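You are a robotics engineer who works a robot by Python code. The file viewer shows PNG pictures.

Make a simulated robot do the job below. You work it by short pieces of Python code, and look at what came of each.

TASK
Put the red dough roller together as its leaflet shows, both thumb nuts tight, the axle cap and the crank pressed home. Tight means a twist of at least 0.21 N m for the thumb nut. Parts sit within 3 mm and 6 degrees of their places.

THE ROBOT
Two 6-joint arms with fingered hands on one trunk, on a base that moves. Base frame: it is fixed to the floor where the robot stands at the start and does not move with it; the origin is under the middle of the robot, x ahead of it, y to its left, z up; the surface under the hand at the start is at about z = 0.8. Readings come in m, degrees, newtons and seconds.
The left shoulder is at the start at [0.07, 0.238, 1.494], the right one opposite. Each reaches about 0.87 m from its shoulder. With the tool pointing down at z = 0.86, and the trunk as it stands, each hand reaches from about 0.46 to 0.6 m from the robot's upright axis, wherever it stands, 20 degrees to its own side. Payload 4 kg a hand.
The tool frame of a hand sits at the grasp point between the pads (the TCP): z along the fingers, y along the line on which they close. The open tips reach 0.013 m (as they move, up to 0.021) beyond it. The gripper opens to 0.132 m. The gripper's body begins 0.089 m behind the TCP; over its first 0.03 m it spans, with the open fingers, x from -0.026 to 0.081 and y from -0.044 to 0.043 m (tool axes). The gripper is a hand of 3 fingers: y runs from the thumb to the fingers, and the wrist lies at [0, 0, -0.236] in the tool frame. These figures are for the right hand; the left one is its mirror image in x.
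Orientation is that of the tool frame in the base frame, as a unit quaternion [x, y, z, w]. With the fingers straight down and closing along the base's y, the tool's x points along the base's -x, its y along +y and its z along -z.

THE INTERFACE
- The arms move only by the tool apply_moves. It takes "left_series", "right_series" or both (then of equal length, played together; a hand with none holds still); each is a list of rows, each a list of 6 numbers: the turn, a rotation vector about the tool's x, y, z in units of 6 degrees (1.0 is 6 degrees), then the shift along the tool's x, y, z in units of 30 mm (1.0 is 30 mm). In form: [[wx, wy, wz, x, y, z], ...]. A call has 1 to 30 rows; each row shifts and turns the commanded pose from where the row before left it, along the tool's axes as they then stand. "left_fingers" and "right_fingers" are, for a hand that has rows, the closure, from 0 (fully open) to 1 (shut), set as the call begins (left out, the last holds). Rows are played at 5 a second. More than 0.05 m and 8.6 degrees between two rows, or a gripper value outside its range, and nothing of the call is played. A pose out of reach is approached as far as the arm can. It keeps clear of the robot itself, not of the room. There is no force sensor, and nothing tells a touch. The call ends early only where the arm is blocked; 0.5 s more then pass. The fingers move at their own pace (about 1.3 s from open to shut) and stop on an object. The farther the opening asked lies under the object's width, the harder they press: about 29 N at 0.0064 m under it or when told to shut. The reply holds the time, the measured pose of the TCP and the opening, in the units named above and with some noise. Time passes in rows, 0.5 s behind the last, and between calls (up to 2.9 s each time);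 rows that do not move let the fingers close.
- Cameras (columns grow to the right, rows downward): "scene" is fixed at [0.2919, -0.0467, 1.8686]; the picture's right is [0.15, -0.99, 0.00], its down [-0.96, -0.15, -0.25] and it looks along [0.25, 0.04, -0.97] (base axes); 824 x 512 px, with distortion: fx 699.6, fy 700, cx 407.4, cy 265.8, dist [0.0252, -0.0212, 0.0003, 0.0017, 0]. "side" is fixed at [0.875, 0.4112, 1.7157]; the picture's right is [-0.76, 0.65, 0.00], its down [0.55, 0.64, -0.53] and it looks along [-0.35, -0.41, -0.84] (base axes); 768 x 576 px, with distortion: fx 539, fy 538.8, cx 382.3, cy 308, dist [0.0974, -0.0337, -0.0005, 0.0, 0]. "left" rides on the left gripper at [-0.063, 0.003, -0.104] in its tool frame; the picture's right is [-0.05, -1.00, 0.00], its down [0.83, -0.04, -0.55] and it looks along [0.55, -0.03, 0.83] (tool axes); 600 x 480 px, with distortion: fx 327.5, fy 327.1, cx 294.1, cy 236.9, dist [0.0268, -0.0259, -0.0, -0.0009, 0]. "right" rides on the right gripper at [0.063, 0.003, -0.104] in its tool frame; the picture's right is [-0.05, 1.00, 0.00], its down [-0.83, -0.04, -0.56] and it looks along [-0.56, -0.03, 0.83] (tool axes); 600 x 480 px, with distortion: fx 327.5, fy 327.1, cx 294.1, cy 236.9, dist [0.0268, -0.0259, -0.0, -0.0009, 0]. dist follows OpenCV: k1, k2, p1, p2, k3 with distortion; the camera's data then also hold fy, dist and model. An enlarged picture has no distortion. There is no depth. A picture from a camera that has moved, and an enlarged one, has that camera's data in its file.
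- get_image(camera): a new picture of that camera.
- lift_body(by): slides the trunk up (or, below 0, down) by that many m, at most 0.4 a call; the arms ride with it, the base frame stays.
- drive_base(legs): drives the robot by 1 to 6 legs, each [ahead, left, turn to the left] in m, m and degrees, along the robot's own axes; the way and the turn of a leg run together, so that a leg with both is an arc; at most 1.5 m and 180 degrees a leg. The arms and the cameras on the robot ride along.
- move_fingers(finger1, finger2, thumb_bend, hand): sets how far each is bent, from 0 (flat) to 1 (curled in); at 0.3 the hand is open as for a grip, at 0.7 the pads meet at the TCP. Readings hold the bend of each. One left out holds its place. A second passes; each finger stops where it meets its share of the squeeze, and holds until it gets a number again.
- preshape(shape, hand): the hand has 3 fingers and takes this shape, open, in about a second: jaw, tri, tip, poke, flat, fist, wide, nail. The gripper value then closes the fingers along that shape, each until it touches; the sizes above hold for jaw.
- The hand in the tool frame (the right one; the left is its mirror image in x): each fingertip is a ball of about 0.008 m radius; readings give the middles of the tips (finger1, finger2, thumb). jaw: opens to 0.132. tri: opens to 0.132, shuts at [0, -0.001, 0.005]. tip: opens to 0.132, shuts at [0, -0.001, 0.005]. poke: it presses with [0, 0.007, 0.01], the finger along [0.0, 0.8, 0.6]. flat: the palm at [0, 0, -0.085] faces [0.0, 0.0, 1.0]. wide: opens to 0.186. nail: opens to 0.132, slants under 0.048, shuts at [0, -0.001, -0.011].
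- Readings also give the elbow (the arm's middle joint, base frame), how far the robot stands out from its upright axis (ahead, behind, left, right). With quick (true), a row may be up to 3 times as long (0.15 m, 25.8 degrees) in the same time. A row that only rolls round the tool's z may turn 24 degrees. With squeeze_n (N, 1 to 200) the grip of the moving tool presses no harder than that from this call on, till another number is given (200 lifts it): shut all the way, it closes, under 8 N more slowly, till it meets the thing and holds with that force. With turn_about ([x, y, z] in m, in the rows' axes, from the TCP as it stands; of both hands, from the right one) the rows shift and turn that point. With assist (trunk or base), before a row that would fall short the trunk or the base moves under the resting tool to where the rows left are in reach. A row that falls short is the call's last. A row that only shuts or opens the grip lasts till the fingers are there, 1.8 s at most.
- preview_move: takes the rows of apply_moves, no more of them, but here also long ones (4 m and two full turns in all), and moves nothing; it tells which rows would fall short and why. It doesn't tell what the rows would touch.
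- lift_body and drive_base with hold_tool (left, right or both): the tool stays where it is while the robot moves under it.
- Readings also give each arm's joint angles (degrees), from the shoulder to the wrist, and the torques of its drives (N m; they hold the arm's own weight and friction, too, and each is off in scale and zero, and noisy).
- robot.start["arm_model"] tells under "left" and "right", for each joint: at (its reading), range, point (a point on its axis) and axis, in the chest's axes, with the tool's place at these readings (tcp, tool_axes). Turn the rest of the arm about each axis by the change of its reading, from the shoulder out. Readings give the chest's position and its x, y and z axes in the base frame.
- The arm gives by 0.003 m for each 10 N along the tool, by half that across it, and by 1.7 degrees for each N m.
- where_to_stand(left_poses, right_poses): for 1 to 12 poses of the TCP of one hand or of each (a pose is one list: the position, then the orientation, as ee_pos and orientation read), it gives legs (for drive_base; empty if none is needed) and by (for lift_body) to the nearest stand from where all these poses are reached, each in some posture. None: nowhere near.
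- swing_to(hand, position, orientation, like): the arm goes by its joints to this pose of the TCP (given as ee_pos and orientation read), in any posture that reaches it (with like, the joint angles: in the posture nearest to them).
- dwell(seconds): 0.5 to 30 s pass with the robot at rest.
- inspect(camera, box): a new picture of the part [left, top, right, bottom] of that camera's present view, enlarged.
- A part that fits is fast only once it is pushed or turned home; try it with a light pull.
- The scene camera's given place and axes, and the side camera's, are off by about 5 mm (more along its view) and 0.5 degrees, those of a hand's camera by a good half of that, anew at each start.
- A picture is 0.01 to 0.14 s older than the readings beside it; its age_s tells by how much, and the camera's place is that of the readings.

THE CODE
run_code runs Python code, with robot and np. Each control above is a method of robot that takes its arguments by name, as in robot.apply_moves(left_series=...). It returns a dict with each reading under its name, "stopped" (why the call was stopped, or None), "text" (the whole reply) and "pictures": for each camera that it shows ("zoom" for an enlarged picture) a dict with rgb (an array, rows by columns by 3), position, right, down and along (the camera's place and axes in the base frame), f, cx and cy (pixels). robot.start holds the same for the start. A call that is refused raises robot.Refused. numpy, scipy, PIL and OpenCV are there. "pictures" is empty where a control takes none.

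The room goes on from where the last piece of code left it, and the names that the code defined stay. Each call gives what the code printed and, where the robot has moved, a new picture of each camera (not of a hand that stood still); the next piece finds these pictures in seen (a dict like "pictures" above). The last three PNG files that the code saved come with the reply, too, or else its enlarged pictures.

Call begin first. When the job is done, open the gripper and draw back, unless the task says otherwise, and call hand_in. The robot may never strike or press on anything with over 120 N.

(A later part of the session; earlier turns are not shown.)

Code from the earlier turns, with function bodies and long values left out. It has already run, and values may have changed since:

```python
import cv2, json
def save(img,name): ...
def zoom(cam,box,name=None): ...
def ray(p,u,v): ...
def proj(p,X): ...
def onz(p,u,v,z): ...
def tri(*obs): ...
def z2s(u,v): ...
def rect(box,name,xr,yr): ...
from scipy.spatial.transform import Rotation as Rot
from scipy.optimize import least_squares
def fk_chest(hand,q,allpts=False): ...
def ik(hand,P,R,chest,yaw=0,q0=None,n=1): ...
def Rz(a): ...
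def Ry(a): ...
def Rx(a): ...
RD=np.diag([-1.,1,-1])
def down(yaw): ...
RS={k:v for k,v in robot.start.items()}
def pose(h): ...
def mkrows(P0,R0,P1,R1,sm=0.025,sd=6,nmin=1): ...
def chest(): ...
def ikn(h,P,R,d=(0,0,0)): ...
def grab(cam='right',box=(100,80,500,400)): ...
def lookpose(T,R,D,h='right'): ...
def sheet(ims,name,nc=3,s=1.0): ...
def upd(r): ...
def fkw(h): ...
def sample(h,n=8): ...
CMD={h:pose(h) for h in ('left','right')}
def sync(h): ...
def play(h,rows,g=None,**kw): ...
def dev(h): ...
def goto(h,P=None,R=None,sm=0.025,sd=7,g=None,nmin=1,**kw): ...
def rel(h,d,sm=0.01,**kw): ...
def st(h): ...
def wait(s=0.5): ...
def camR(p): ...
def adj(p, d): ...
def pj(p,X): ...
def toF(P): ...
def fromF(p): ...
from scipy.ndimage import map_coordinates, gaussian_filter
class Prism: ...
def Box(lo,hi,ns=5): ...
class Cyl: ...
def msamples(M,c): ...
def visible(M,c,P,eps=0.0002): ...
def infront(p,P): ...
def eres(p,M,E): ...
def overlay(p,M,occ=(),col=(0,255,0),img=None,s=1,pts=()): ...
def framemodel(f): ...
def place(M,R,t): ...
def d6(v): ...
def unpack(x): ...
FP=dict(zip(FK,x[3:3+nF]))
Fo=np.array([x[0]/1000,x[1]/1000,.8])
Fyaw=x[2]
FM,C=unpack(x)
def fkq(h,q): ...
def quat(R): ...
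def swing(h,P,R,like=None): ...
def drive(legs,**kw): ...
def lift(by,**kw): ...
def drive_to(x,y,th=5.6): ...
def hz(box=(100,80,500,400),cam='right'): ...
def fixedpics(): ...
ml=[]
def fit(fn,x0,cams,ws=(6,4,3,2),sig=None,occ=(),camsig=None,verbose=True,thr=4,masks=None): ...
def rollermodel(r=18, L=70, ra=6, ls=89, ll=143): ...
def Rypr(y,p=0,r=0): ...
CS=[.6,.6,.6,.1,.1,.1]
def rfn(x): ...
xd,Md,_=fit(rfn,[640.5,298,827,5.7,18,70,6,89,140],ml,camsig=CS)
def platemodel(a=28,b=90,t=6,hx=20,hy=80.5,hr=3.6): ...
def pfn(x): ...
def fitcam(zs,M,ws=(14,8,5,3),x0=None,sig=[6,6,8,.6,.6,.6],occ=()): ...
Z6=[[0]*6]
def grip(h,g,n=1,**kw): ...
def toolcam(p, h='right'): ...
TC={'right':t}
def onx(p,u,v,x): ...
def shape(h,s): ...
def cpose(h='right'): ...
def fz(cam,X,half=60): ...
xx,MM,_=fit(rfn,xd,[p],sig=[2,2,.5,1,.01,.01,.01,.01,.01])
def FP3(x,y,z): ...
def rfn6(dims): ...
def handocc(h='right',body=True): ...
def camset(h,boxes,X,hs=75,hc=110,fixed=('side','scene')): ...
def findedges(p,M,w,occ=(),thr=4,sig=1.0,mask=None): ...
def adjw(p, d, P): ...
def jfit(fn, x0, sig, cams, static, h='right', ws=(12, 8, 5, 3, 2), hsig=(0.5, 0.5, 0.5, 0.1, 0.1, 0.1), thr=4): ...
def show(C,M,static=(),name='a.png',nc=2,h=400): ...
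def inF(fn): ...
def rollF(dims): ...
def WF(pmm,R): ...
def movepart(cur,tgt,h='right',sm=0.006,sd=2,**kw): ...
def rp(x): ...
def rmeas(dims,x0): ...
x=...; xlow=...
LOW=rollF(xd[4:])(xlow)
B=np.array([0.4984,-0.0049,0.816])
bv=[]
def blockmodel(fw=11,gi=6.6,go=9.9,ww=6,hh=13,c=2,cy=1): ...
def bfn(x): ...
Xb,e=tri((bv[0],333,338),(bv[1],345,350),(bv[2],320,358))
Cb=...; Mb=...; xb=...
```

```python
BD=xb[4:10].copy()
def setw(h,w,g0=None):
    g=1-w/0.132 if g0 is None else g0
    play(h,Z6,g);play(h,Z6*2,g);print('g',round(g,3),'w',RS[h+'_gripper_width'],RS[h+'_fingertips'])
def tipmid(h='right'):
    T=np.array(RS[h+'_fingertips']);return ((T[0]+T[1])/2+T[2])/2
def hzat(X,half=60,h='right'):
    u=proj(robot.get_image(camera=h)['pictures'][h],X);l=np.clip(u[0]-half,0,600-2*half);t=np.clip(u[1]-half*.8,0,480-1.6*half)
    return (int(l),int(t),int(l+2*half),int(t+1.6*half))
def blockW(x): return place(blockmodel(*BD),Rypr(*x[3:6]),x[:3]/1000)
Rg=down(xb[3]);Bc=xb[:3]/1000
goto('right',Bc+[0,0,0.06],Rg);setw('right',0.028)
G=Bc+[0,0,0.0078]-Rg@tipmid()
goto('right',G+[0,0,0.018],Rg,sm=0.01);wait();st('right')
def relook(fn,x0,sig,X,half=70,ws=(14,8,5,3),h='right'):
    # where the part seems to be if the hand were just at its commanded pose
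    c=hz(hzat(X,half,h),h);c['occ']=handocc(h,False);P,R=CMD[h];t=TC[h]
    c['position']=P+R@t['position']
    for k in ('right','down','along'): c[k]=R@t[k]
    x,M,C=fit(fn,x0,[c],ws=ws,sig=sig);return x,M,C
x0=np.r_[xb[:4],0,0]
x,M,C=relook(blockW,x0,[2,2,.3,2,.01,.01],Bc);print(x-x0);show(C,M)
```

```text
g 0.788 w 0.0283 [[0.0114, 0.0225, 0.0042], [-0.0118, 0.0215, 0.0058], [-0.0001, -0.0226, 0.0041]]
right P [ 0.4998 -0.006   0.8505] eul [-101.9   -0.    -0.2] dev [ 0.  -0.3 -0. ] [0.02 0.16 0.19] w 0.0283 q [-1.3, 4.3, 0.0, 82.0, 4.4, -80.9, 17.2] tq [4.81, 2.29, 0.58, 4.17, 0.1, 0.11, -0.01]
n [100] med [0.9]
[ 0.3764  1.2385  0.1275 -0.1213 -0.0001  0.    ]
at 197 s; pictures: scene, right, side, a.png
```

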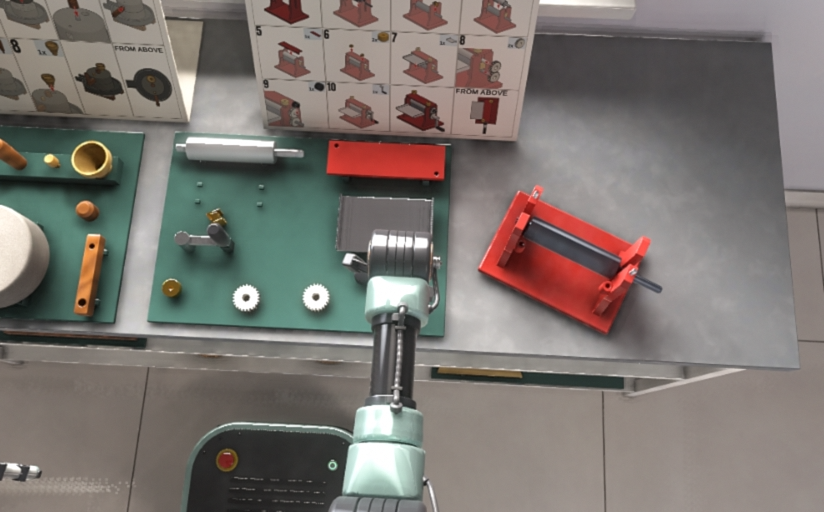

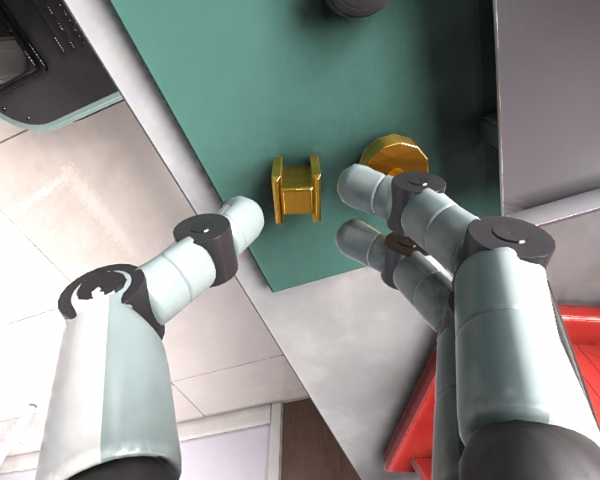

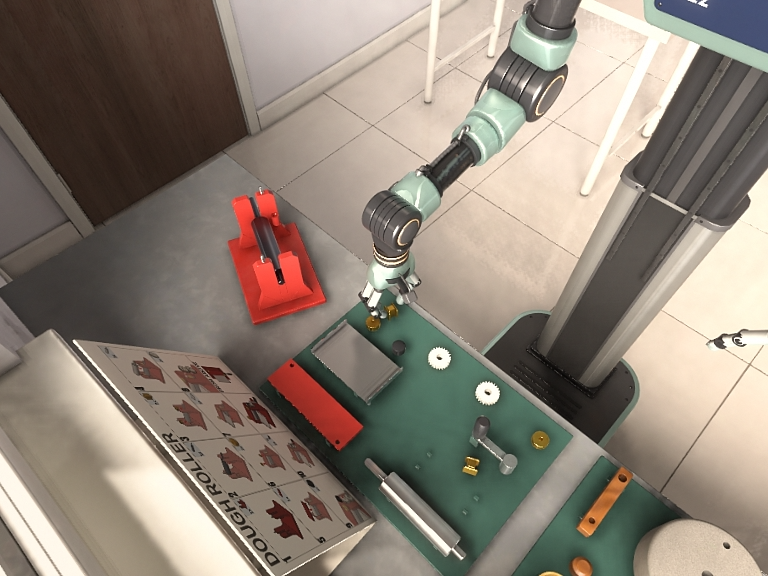

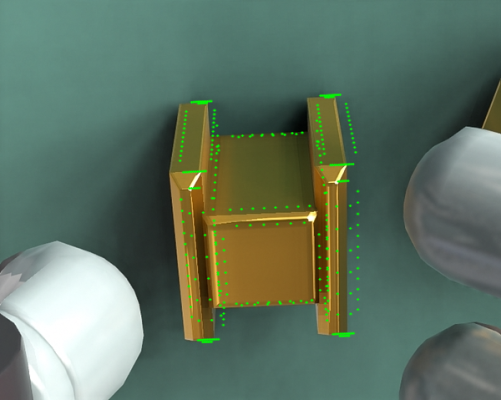

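```python
def gradimg(p,s):
    key='_g%g'%s
    if key not in p:
        im=gaussian_filter(p['rgb'].astype(np.float32),(1,1,0));gy,gx=np.gradient(im,axis=(0,1))
        Jxx=(gx*gx).sum(2);Jyy=(gy*gy).sum(2);Jxy=(gx*gy).sum(2);m=np.sqrt(Jxx+Jyy)+1e-6;k=np.minimum(m,12)/m**2
        p[key]=[gaussian_filter(a*k,s) for a in (Jxx-Jyy,2*Jxy)]
    return p[key]
def coarse(fn,x0,cams,idx,rng,step,occ=(),s=1.5):
    import itertools
    x0=np.array(x0,float);M=fn(x0);vis=[]
    for c in cams:
        P,T=msamples(M,c['position']);vis.append(visible(list(M)+list(occ)+list(c.get('occ',[])),c['position'],P)&infront(c,P))
    data=[]
    for c,v in zip(cams,vis):
        P,T=msamples(M,c['position']);P=P[v];T=T[v]
        if len(P)==0: continue
        uv=pj(c,P);t=pj(c,P+T/np.linalg.norm(T,axis=1)[:,None]*1e-4)-uv;a=np.arctan2(t[:,1],t[:,0])+np.pi/2;J=[]
        for i in idx:
            x=x0.copy();x[i]+=0.1;J.append((pj(c,msamples(fn(x),c['position'])[0][v])-uv)/0.1)
        data.append((gradimg(c,s),uv,np.array(J),np.cos(2*a),np.sin(2*a)))
    grid=np.array(list(itertools.product(*[np.arange(-r,r+1e-6,st_) for r,st_ in zip(rng,step)])));sc=np.zeros(len(grid))
    for (A,Bq),uv,J,ca,sa in data:
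        U=uv[None]+np.einsum('gi,ink->gnk',grid,J);ui=np.clip(np.round(U[...,0]).astype(int),0,A.shape[1]-1);vi=np.clip(np.round(U[...,1]).astype(int),0,A.shape[0]-1)
        sc+=(A[vi,ui]*ca+Bq[vi,ui]*sa).sum(1)
    x=x0.copy();x[list(idx)]+=grid[sc.argmax()];return x
def cmdcam(c,h='right'):
    c=dict(c);P,R=CMD[h];t=TC[h];c['position']=P+R@t['position']
    for k in ('right','down','along'): c[k]=R@t[k]
    return c
def relook(fn,x0,sig,X,half=70,ws=(4,3,2),h='right',rng=(3,3),idx=(0,1)):
    c=cmdcam(hz(hzat(X,half,h),h),h);c['occ']=handocc(h,False)
    x1=coarse(fn,x0,[c],idx,rng,[.2]*len(idx));return fit(fn,x1,[c],ws=ws,sig=sig)
x,M,C=relook(blockW,x0,[2,2,.3,2,.01,.01],Bc);print(x-x0)
c=toolcam(zoom('right',(190,130,430,322)));im=c['rgb'].copy()
for t in RS['right_fingertips']:
    u=pj(c,t)[0];d=np.linalg.norm(np.array(t)-c['position']);cv2.circle(im,tuple(np.round(u*16).astype(int).tolist()),int(16*c['f']*0.008/d),(0,255,0),1,cv2.LINE_AA,4)
sheet([overlay(C[0],M),im],'a.png')
```

```text
n [152] med [0.67]
[-0.8395  1.3639 -0.1457 -0.218  -0.0001  0.0003]
at 197 s; pictures: a.png
```

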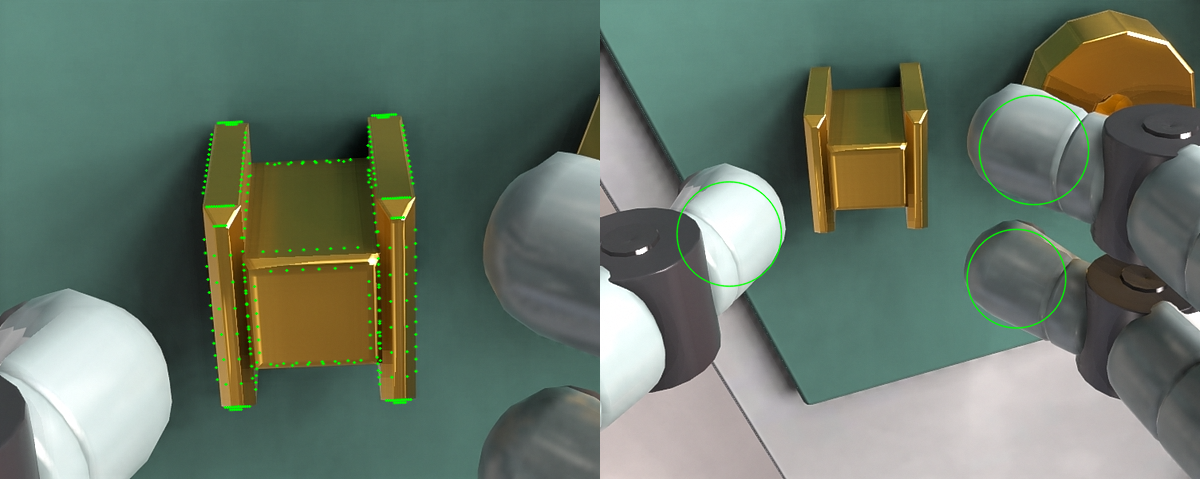

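```python
G=np.r_[x[:2]/1000,Bc[2]]+[0,0,0.0078]-Rg@tipmid()-Rg@[0,0.001,0]
goto('right',G+[0,0,0.012],Rg,sm=0.005);goto('right',G,Rg,sm=0.004);wait();st('right')
a=hz((190,130,430,322))
grip('right',1.0,squeeze_n=12);wait(1);print(RS['right_gripper_width'],RS['right_fingertips'])
b=hz((190,130,430,322))
rel('right',[0,0,0.03],sm=0.006);wait();st('right');print(RS['right_fingertips'])
c=hz((190,130,430,322))
sheet([a['rgb'],b['rgb'],c['rgb']],'a.png',3,0.8)
```

```text
right P [ 0.4971 -0.0038  0.8319] eul [-101.9   -0.    -0.2] dev [-0.9  0.3 -0.6] [0.02 0.16 0.19] w 0.0283 q [-0.5, 3.7, 0.0, 77.8, 3.9, -77.4, 17.0] tq [4.87, 1.98, 0.16, 3.81, 0.11, 0.12, 0.02]
g 1.0 w 0.016 tips [[0.0124, 0.0167, 0.0043], [-0.0123, 0.0172, 0.0049], [0.0001, -0.0145, 0.0049]] bend [0.65, 0.65, 0.66]
0.0159 [[0.0124, 0.0167, 0.0043], [-0.0123, 0.0172, 0.0049], [0.0001, -0.0145, 0.0049]]
right P [ 0.4968 -0.0038  0.8627] eul [-101.9   -0.    -0.2] dev [-1.2  0.3  0.2] [0.02 0.16 0.19] w 0.0157 q [-2.0, 4.1, 0.0, 85.0, 4.2, -83.1, 17.4] tq [5.2, 2.48, 0.49, 3.64, 0.1, 0.14, -0.07]
[[0.0124, 0.0167, 0.0043], [-0.0123, 0.0172, 0.0049], [0.0001, -0.0145, 0.0049]]
at 203 s; pictures: scene, right, side, a.png
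```

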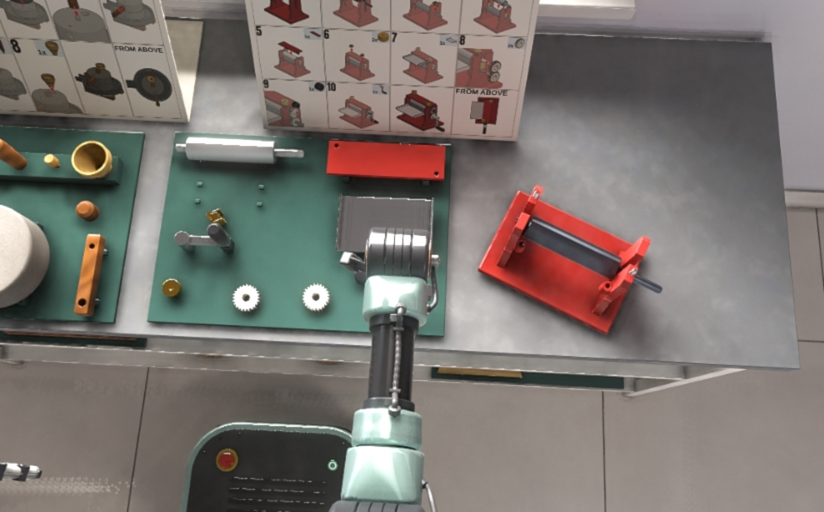

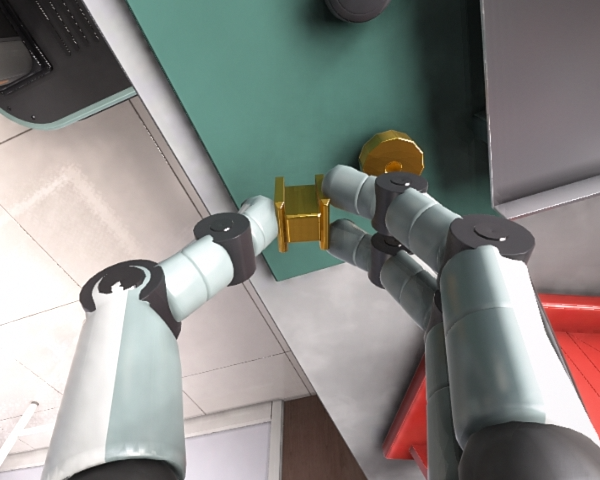

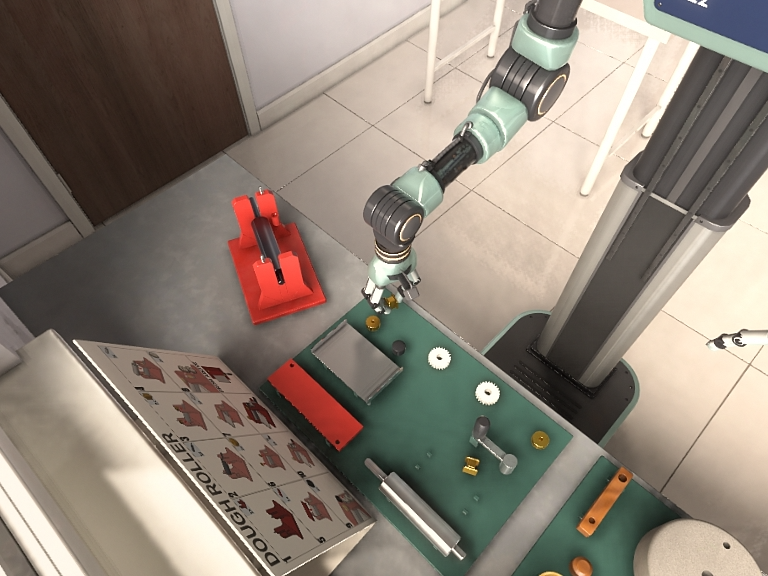

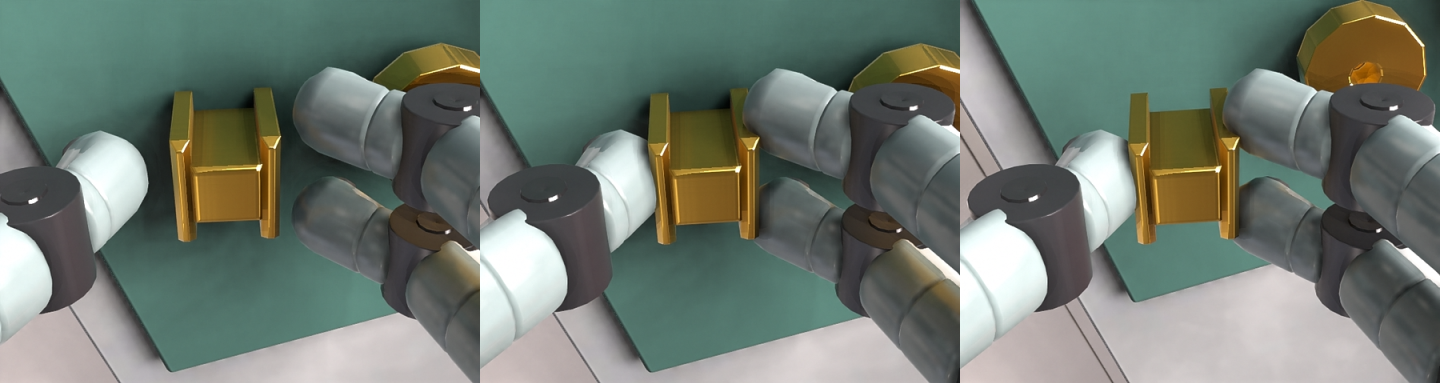

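```python
def x2pose(x): return x[:3]/1000,Rypr(*x[3:6])
def pose2x(P,R): return np.r_[P*1000,Rot.from_matrix(R).as_euler('ZYX',degrees=True)]
def inhand(model,P0,R0,box,sig=(2,2,1,4,4,4),rng=(2,2),h='right',ws=(6,4,3,2)):
    # pose of a held part in the tool frame, from the hand camera alone
    c=toolcam(zoom(h,box),h);P,R=pose(h);c['occ']=place(handocc(h,False),R.T,-R.T@P)
    fn=lambda x: place(model,Rot.from_rotvec(np.radians(x[3:6])).as_matrix()@R0,x[:3]/1000)
    x=coarse(fn,np.r_[P0*1000,0,0,0],[c],(0,1),rng,(.2,.2));x,M,C=fit(fn,x,[c],ws=ws,sig=sig);print('in hand',x)
    return (x[:3]/1000,Rot.from_rotvec(np.radians(x[3:6])).as_matrix()@R0),M,C
def held(ih,h='right',cmd=True):
    P,R=CMD[h] if cmd else pose(h);return P+R@ih[0],R@ih[1]
BM=blockmodel(*BD)
ih,M,C=inhand(BM,np.array([0,0.0,0.0123]),RD.T,(230,150,370,262));show(C,M,name='b.png')
rel('right',[0,0,0.14],sm=0.02);goto('right',[0.56,-0.03,1.02],down(-60));drive_to(0.10,-0.08)
YU=(FP['yi']+FP['yo'])/2
movepart(held(ih),WF([0,-YU,185],np.eye(3)),sm=0.015,sd=6);movepart(held(ih),WF([0,-YU,166],np.eye(3)));wait();st('right')
def partF(model): return inF(lambda x: place(model,Rypr(*x[3:6]),x[:3]/1000))
def pF(x): return WF(x[:3],Rypr(*x[3:6]))
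def toFx(P,R): return pose2x(Rz(Fyaw).T@(P-Fo),Rz(Fyaw).T@R)
def bmeas(x0,static,model=None,boxes=((230,150,370,262),(150,20,450,260)),hs=45,hc=60,sig=(1.5,1.5,1.5,2,2,2),fixed=('side','scene'),ws=(6,4,3,2)):
    fn=partF(BM if model is None else model);cams=camset('right',boxes,pF(np.array(x0,float))[0],hs,hc,fixed)
    x1=coarse(fn,x0,cams[:1]+cams[len(boxes):],(0,1,2),(2.4,2.4,1.5),(.3,.3,.5),occ=static)
    x,M,C=jfit(fn,x1,sig,cams,static,ws=ws);print('part',x.round(2));show(C,M,static);return x
x=bmeas([0,-YU,166,0,0,0],FM+LOW)
```

```text
n [75] med [0.53]
in hand [-0.9886  0.2354 13.0051  1.4685  0.3458 -0.9516]
base [0.0967, -0.0806, 5.8]
right P [ 0.5836 -0.3169  0.9776] eul [-19.9  -0.3   1.3] dev [ 0.1  0.7 -1.4] [-0.13  0.03  0.02] w 0.0152 q [7.0, 9.2, 0.0, 95.4, 10.4, -101.5, -63.3] tq [7.18, 3.92, 0.37, 3.77, 0.23, 0.05, -0.05]
n [79, 80, 2, 8] med [0.49, 0.47, 0.23, 0.08] cam [0.02 0.2  0.4  0.07 0.   0.  ] sd [0.18 0.12 0.32 0.32 0.22 0.36]
part [  1.36 -81.34 165.    -1.     0.29   0.65]
at 215 s; pictures: scene, right, left, side, b.png, a.png
```

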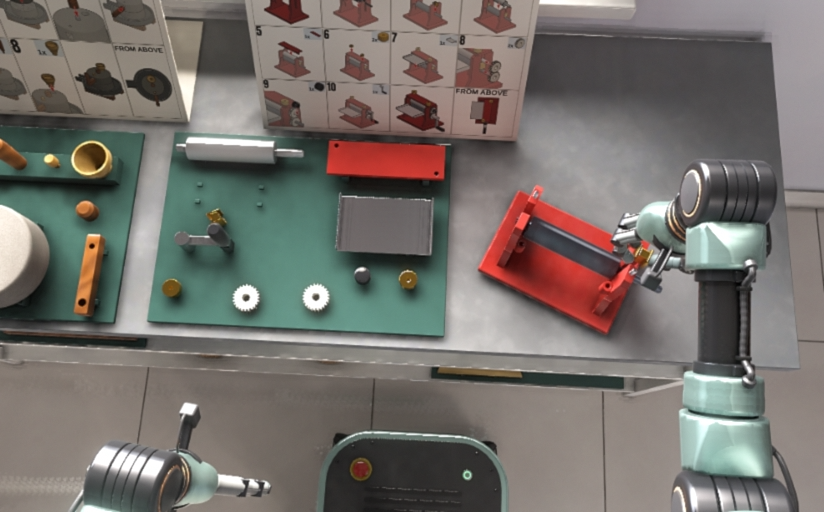

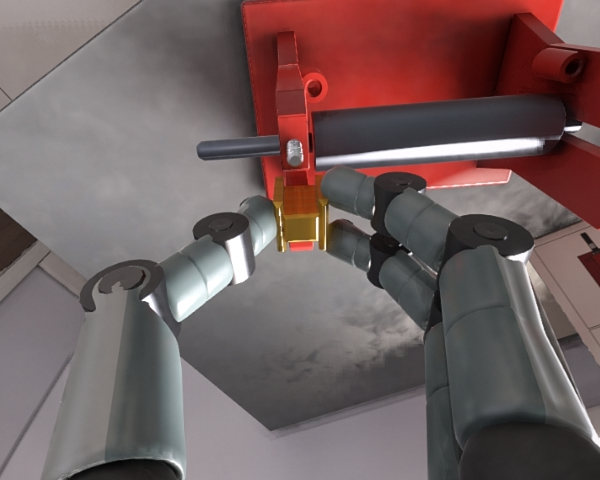

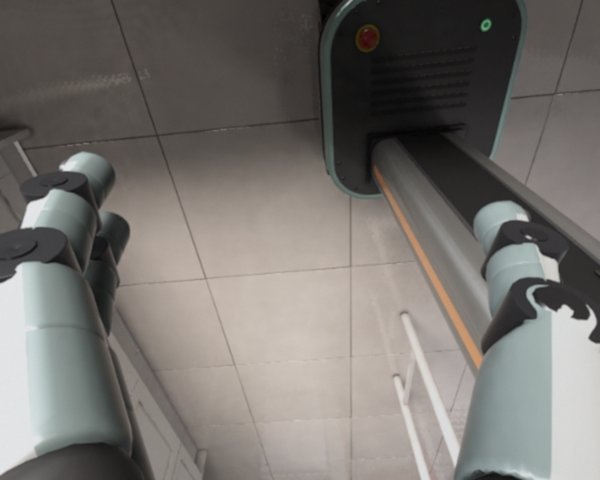

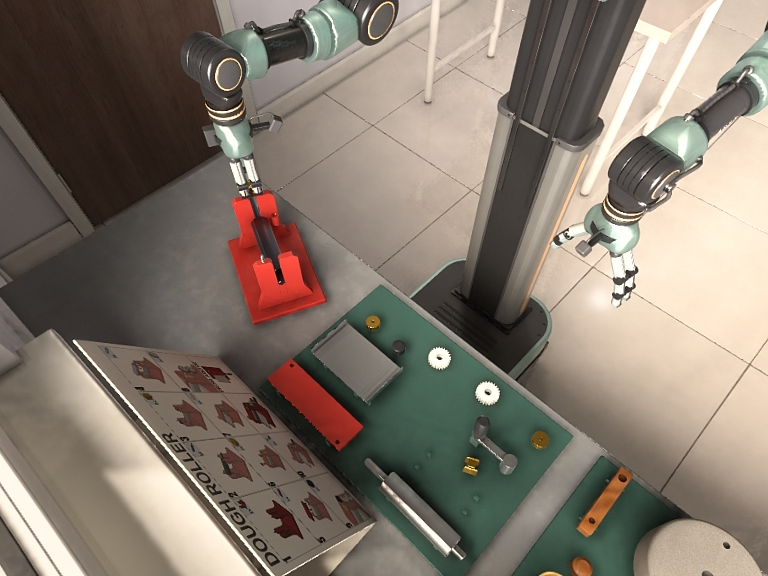

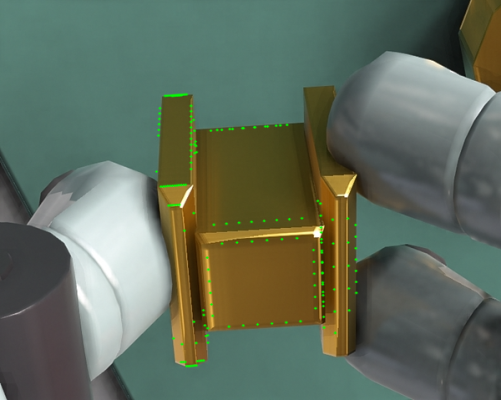

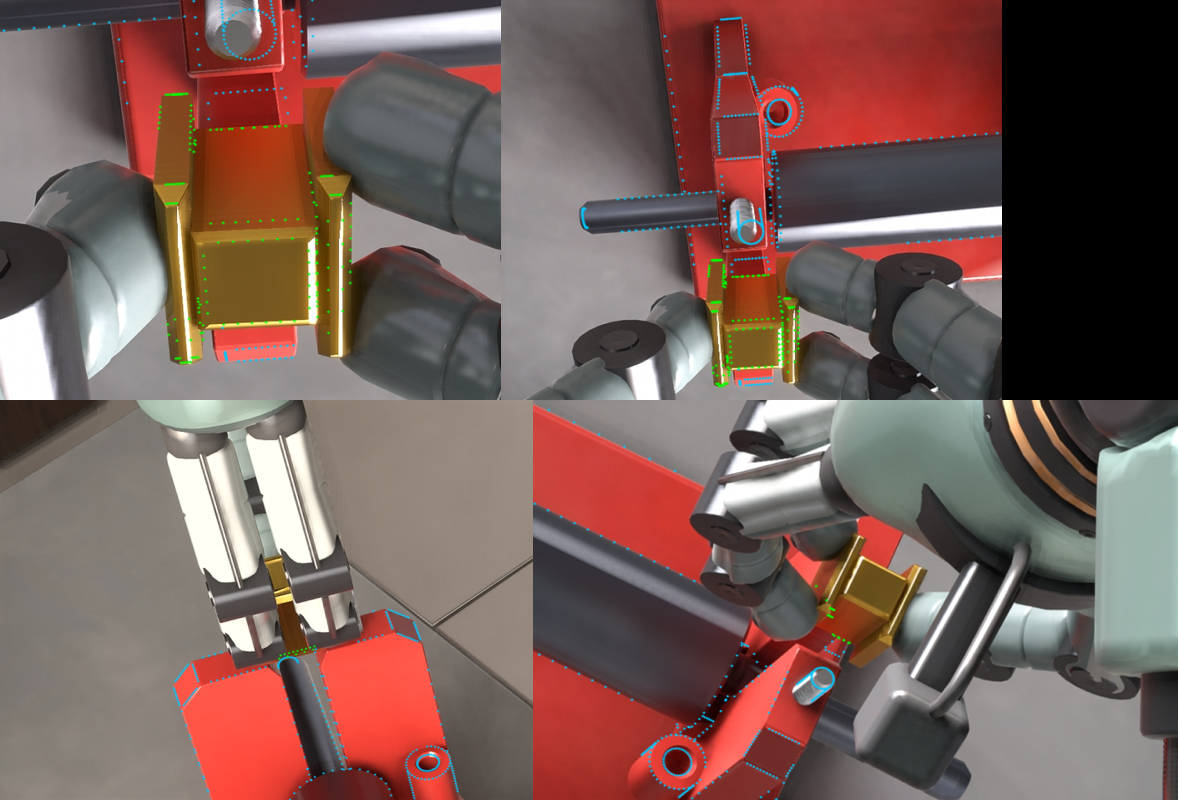

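```python
FP.update(yi=74.8,yo=86.7,s=6.55,sr=2.9,sy=80.7,sx=20.0,ky=68.0,kx=32.0);FM=place(framemodel(FP),Rz(Fyaw),Fo);YU=80.75
def camloc(cams,static,occ=(),h='right',rng=2.4):
    hc=[c for c in cams if c.get('hand')==h]
    fn=lambda x: place(static,np.eye(3),-x/1000)
    d=coarse(fn,np.zeros(3),hc,(0,1,2),(rng,rng,1.8),(.3,.3,.45),occ=occ,s=2)
    P=pose(h)[0];x=np.r_[d,0,0,0];sg=np.array([.7,.7,.7,.12,.12,.12])
    for w in (5,3,2):
        C=[adjw(c,x,P) for c in hc];E=[findedges(c,static,w,occ) for c in C];SP=[msamples(static,c['position'])[0][e[0]] for c,e in zip(C,E)]
        def res(x):
            a=np.concatenate([((pj(adjw(c,x,P),sp)-e[1])*e[2]).sum(1)*e[3] for c,e,sp in zip(hc,E,SP) if len(e[0])])/2
            return np.r_[np.sign(a)*np.sqrt(.5*np.log1p(a*a/.5)),x/sg]
        x=least_squares(res,x,x_scale=sg).x
    print('camloc',x.round(2),[len(e[0]) for e in E])
    return [adjw(c,x,P) if c.get('hand')==h else c for c in cams]
def slim(o,k=0.8): return [Cyl(m.a,m.b,m.r*k) if isinstance(m,Cyl) else m for m in o]
def bmeas(x0,static,model=None,boxes=((230,150,370,262),(150,20,450,260)),hs=45,hc=60,sig=(1.5,1.5,1.5,2,2,2),fixed=('side','scene'),ws=(5,4,3,2),rng=(2.4,2.4,1.5),center=None,shw=True):
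    global LASTC,LASTM
    x0=np.array(x0,float);fn=partF(BM if model is None else model);cams=camset('right',boxes,pF(x0)[0] if center is None else center,hs,hc,fixed)
    for c in cams: c['occ']=slim(c['occ'])[:(12 if c.get('hand') else 12)]+c['occ'][14:]
    cams=camloc(cams,static,fn(x0))
    x1=coarse(fn,x0,cams,(0,1,2),rng,(.3,.3,.5),occ=static)
    x,M,C=jfit(fn,x1,sig,cams,static,ws=ws,hsig=(.15,.15,.15,.03,.03,.03));print('part',x.round(2));LASTC,LASTM=C,M
    if shw: show(C,M,static)
    return x
x=bmeas([0,-YU,166,0,0,0],FM+LOW)
```

```text
camloc [ 0.54  1.45  0.56  0.08  0.11 -0.02] [55, 208]
n [110, 113, 14, 113] med [0.45, 0.37, 0.14, 0.25] cam [ 0.04 -0.03  0.02  0.01  0.01 -0.  ] sd [0.08 0.05 0.15 0.2  0.17 0.22]
part [  1.54 -80.01 165.09  -1.03   0.44   0.68]
at 215 s; pictures: a.png
```

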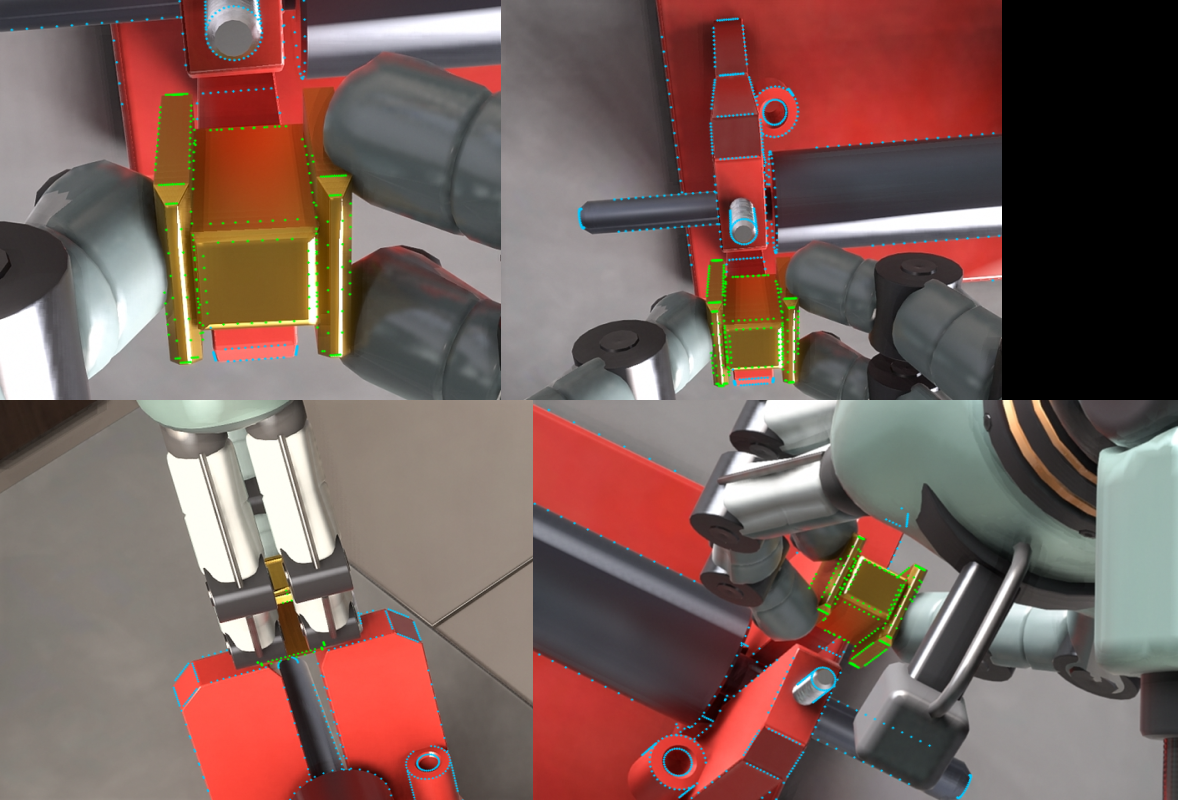

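```python
def servo(x,tgt,meas,n=3,tol=(.35,.35,.8,.7,.7,.7),sm=0.003,gain=1.0):
    tgt=np.array(tgt,float)
    for i in range(n):
        movepart(pF(x),pF(x+(tgt-x)*(1 if i==0 else gain)),sm=sm);wait();x=meas(tgt)
        if (np.abs(x-tgt)<tol).all(): break
    return x
mb=lambda t: bmeas(t,FM+LOW)
x=servo(x,[0,-YU,162.5,0,0,0],mb)
movepart(pF(x),pF(np.array([0,-YU,152,0,0,0])),sm=0.002);wait();st('right');x=mb([0,-YU,152,0,0,0])
```

```text
camloc [-0. -0. -0.  0.  0.  0.] [59, 198]
n [119, 125, 8, 114] med [0.53, 0.32, 0.62, 0.3] cam [ 0.04  0.03 -0.11  0.01  0.01  0.  ] sd [0.09 0.05 0.18 0.19 0.17 0.21]
part [  0.   -81.4  162.19  -0.08  -0.59   0.28]
camloc [0.17 0.43 0.51 0.08 0.13 0.  ] [60, 204]
n [110, 117, 6, 114] med [0.4, 0.31, 0.12, 0.31] cam [ 0.02 -0.02  0.02  0.01  0.01 -0.  ] sd [0.09 0.05 0.18 0.2  0.18 0.21]
part [  0.13 -80.28 162.39  -0.33  -1.18   0.8 ]
camloc [-0.75  0.42 -0.32  0.11  0.15  0.04] [59, 196]
n [107, 115, 7, 110] med [0.4, 0.25, 0.5, 0.27] cam [ 0.02 -0.01  0.01  0.01  0.01  0.  ] sd [0.09 0.05 0.19 0.2  0.19 0.21]
part [ -0.12 -80.36 162.94  -0.08  -0.04   0.2 ]
right P [ 0.582  -0.3173  0.9659] eul [-18.8   0.9  -0.1] dev [-0.2  0.4 -0.1] [ 0.27 -0.24 -0.32] w 0.0153 q [8.0, 8.0, 0.0, 91.9, 8.3, -100.9, -65.3] tq [7.01, 3.64, 0.42, 3.68, 0.07, 0.11, -0.07]
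camloc [-0.14  0.16 -0.06  0.06  0.07  0.04] [38, 174]
n [105, 109, 5, 104] med [0.46, 0.3, 0.72, 0.47] cam [ 0.02 -0.    0.03  0.    0.01  0.  ] sd [0.11 0.05 0.24 0.2  0.21 0.23]
part [  0.18 -80.53 152.83   0.05  -0.24   0.08]
at 221 s; pictures: scene, right, side, a.png
```

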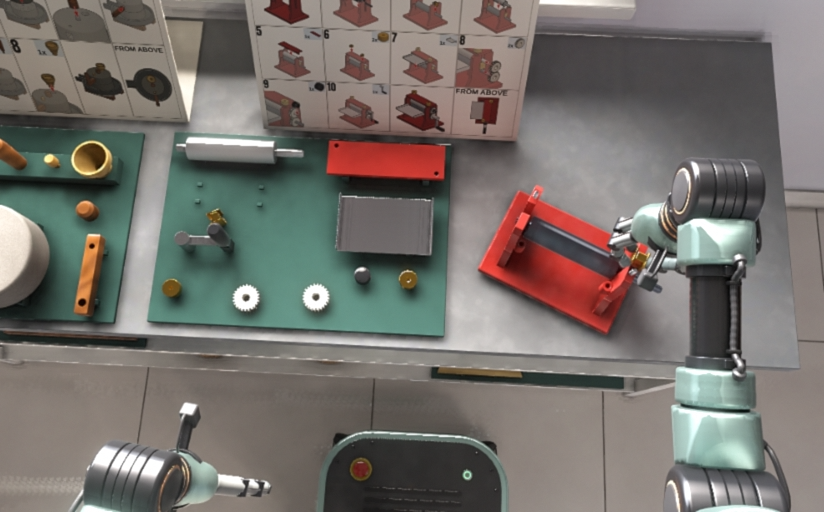

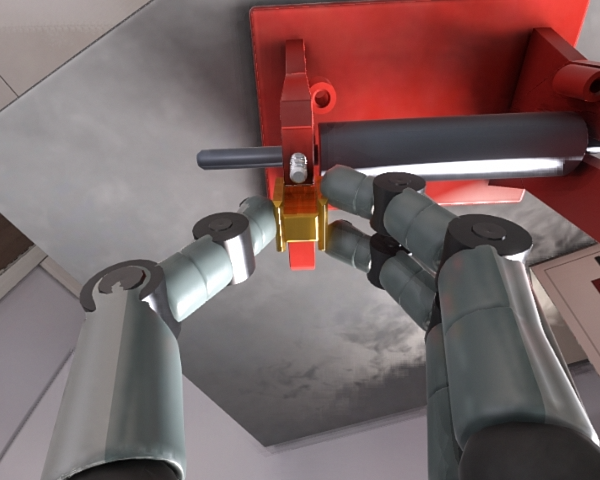

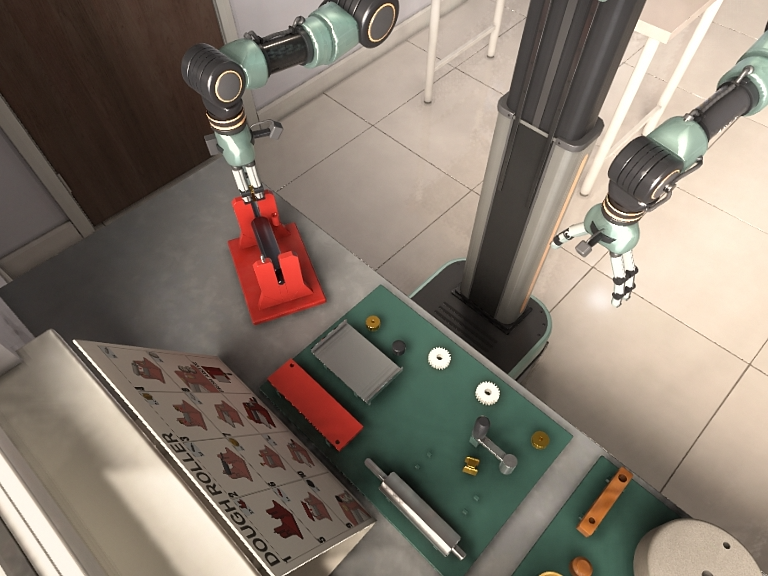

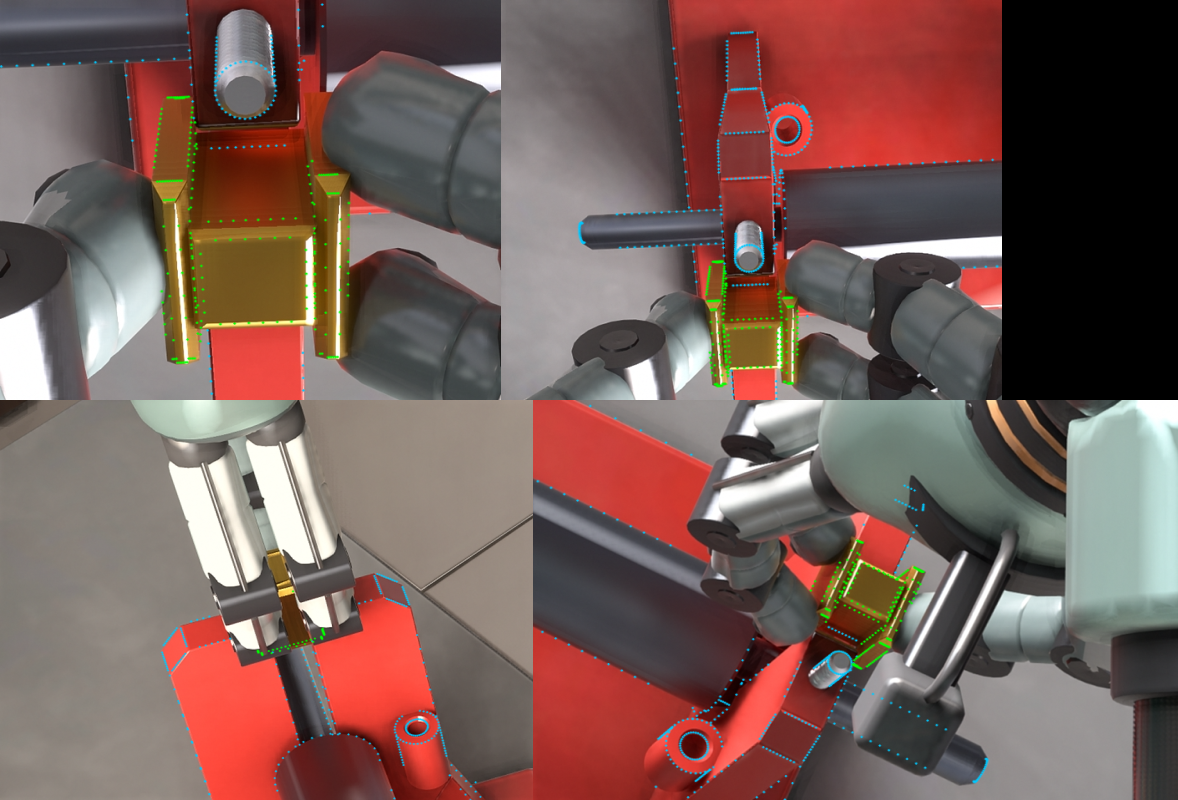

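```python
movepart(pF(x),pF(np.array([0,-YU,128,0,0,0])),sm=0.004);wait();st('right');x=bmeas([0,-YU,128,0,0,0],FM+LOW,shw=False)
if abs(x[2]-128)<2:
    rel('right',[0,0,-(x[2]-104.5)/1000],sm=0.004);wait();st('right')
    grip('right',0.72);wait()
    rel('right',[0,0,0.085],sm=0.01);wait()
    x=bmeas([0,-YU,101.5,0,0,0],FM+LOW,boxes=(hzat(FP3(0,-YU,101),60),(150,20,450,260)));xBR=x.copy()
```

```text
right P [ 0.5828 -0.317   0.9413] eul [-18.6   1.5  -0.5] dev [0.7 0.9 0.1] [ 0.15  0.23 -0.16] w 0.0152 q [8.2, 7.5, 0.0, 87.3, 7.6, -97.1, -65.9] tq [7.37, 2.67, 0.28, 4.34, 0.14, 0.1, -0.05]
camloc [-0.54  0.89  0.77  0.11  0.07  0.08] [45, 170]
n [88, 95, 2, 81] med [0.48, 0.45, 0.75, 0.53] cam [0.   0.01 0.03 0.01 0.   0.01] sd [0.12 0.07 0.24 0.22 0.25 0.33]
part [ -0.32 -80.83 129.13   0.09   0.51  -0.45]
right P [ 0.5826 -0.3184  0.9154] eul [-18.6   1.5  -0.5] dev [ 0.5 -0.5 -1.1] [ 0.15  0.23 -0.16] w 0.0152 q [8.4, 7.0, 0.0, 82.7, 7.1, -92.7, -66.5] tq [7.17, 3.78, 0.49, 4.27, 0.1, 0.07, -0.06]
g 0.72 w 0.0354 tips [[0.0124, 0.0266, 0.0065], [-0.012, 0.0257, 0.0041], [-0.0004, -0.0273, 0.0041]] bend [0.59, 0.59, 0.6]
camloc [-1.13  1.1   0.31  0.15  0.03  0.14] [91, 229]
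n [93, 91, 71, 63] med [0.41, 0.43, 0.66, 0.25] cam [-0.03  0.   -0.02  0.   -0.    0.01] sd [0.07 0.06 0.17 0.2  0.27 0.3 ]
part [ -0.14 -80.93 101.87   0.08  -0.15  -0.04]
at 230 s; pictures: scene, right, side, a.png
```

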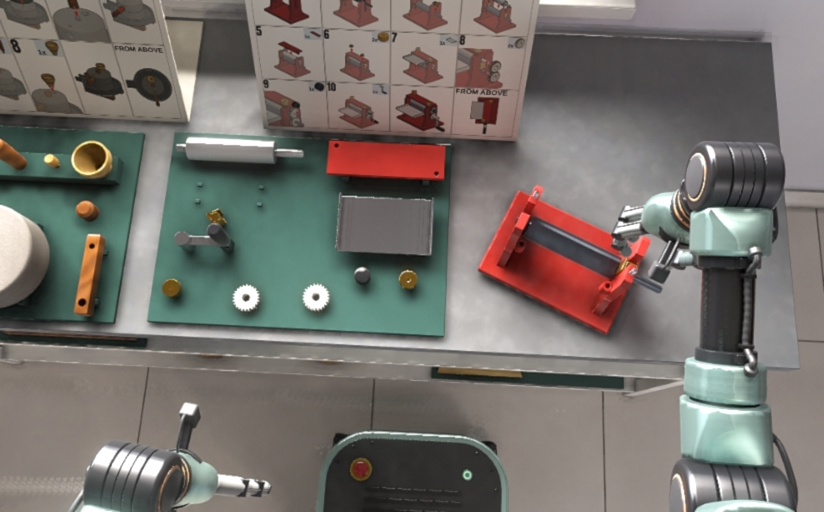

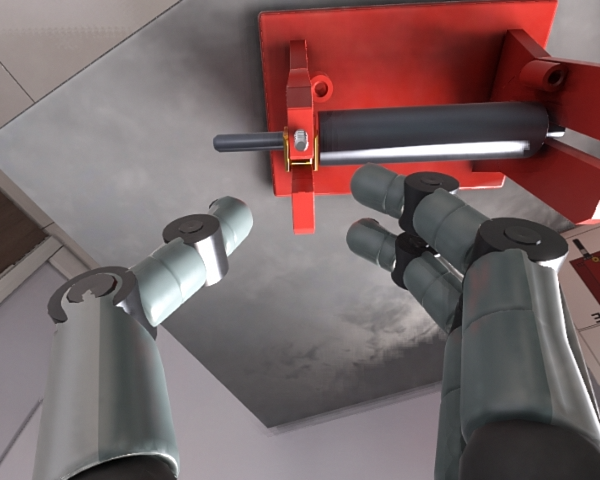

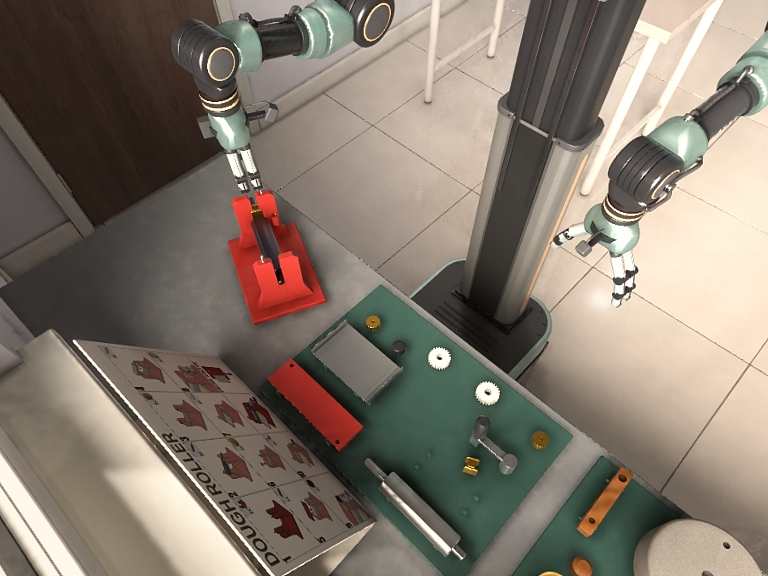

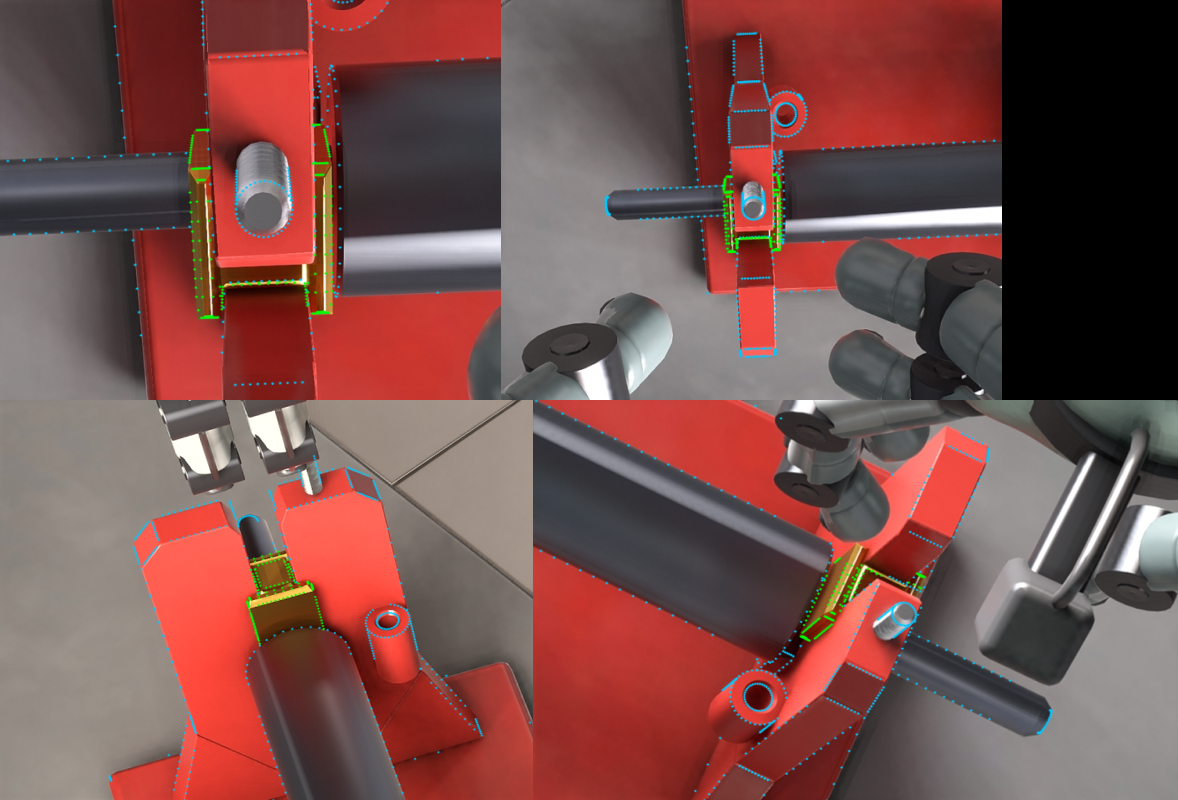

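```python
BRM=partF(BM)(xBR)
rel('right',[0,0,0.03],sm=0.015);goto('right',[0.60,-0.31,1.03],down(-60))
drive_to(0.075,0.50)
BL=np.array([0.5945,0.3063,0.820]);bv=[]
for yaw in (-60,-150):
    R=down(yaw);P=lookpose(BL,R,0.26);print(P,ikn('right',P,R))
    goto('right',P+[0,0,0.03],R);goto('right',P,R);wait();bv.append(hz(hzat(BL,50)));mlast=hz((0,0,600,480));ml.append(mlast)
best=None
for yw in range(-90,90,10):
    xx=coarse(blockW,np.r_[BL*1000,yw,0,0],bv,(0,1),(3,3),(.5,.5),s=3)
    M=blockW(xx);sc=sum(len(findedges(c,M,3)[0]) for c in bv)
    if best is None or sc>best[0]: best=(sc,xx)
print(best)
xx=coarse(blockW,best[1],bv,(0,1,3),(2,2,8),(.3,.3,1))
xb2,M,C=fit(blockW,xx,bv,ws=(5,4,3),sig=[2,2,.5,3,.01,.01],camsig=CS);print(xb2);show(C,M)
```

```text
base [0.0801, 0.4959, 5.5]
[0.5575 0.38   0.9314] (array([  9.2, -11.5,   0. ,  83. , -11.4, -92.5, -23.1]), np.float64(0.0))
!! right hand out of reach, approached as far as the arm can: row 6 (row 6: the arm would meet the robot's body; short by 0.018 m and 0.0 degrees)
Traceback (most recent call last):
  File "code41", line 8, in <module>
    goto('right',P+[0,0,0.03],R);goto('right',P,R);wait();bv.append(hz(hzat(BL,50)));mlast=hz((0,0,600,480));ml.append(mlast)
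    ~~~~^^^^^^^^^^^^^^^^^^^^^^^^
  File "code13", line 24, in goto
    if r.get('bad'): raise RuntimeError('move fell short')
                     ^^^^^^^^^^^^^^^^^^^^^^^^^^^^^^^^^^^^^
RuntimeError: move fell short
at 239 s; pictures: scene, right, left, side
```

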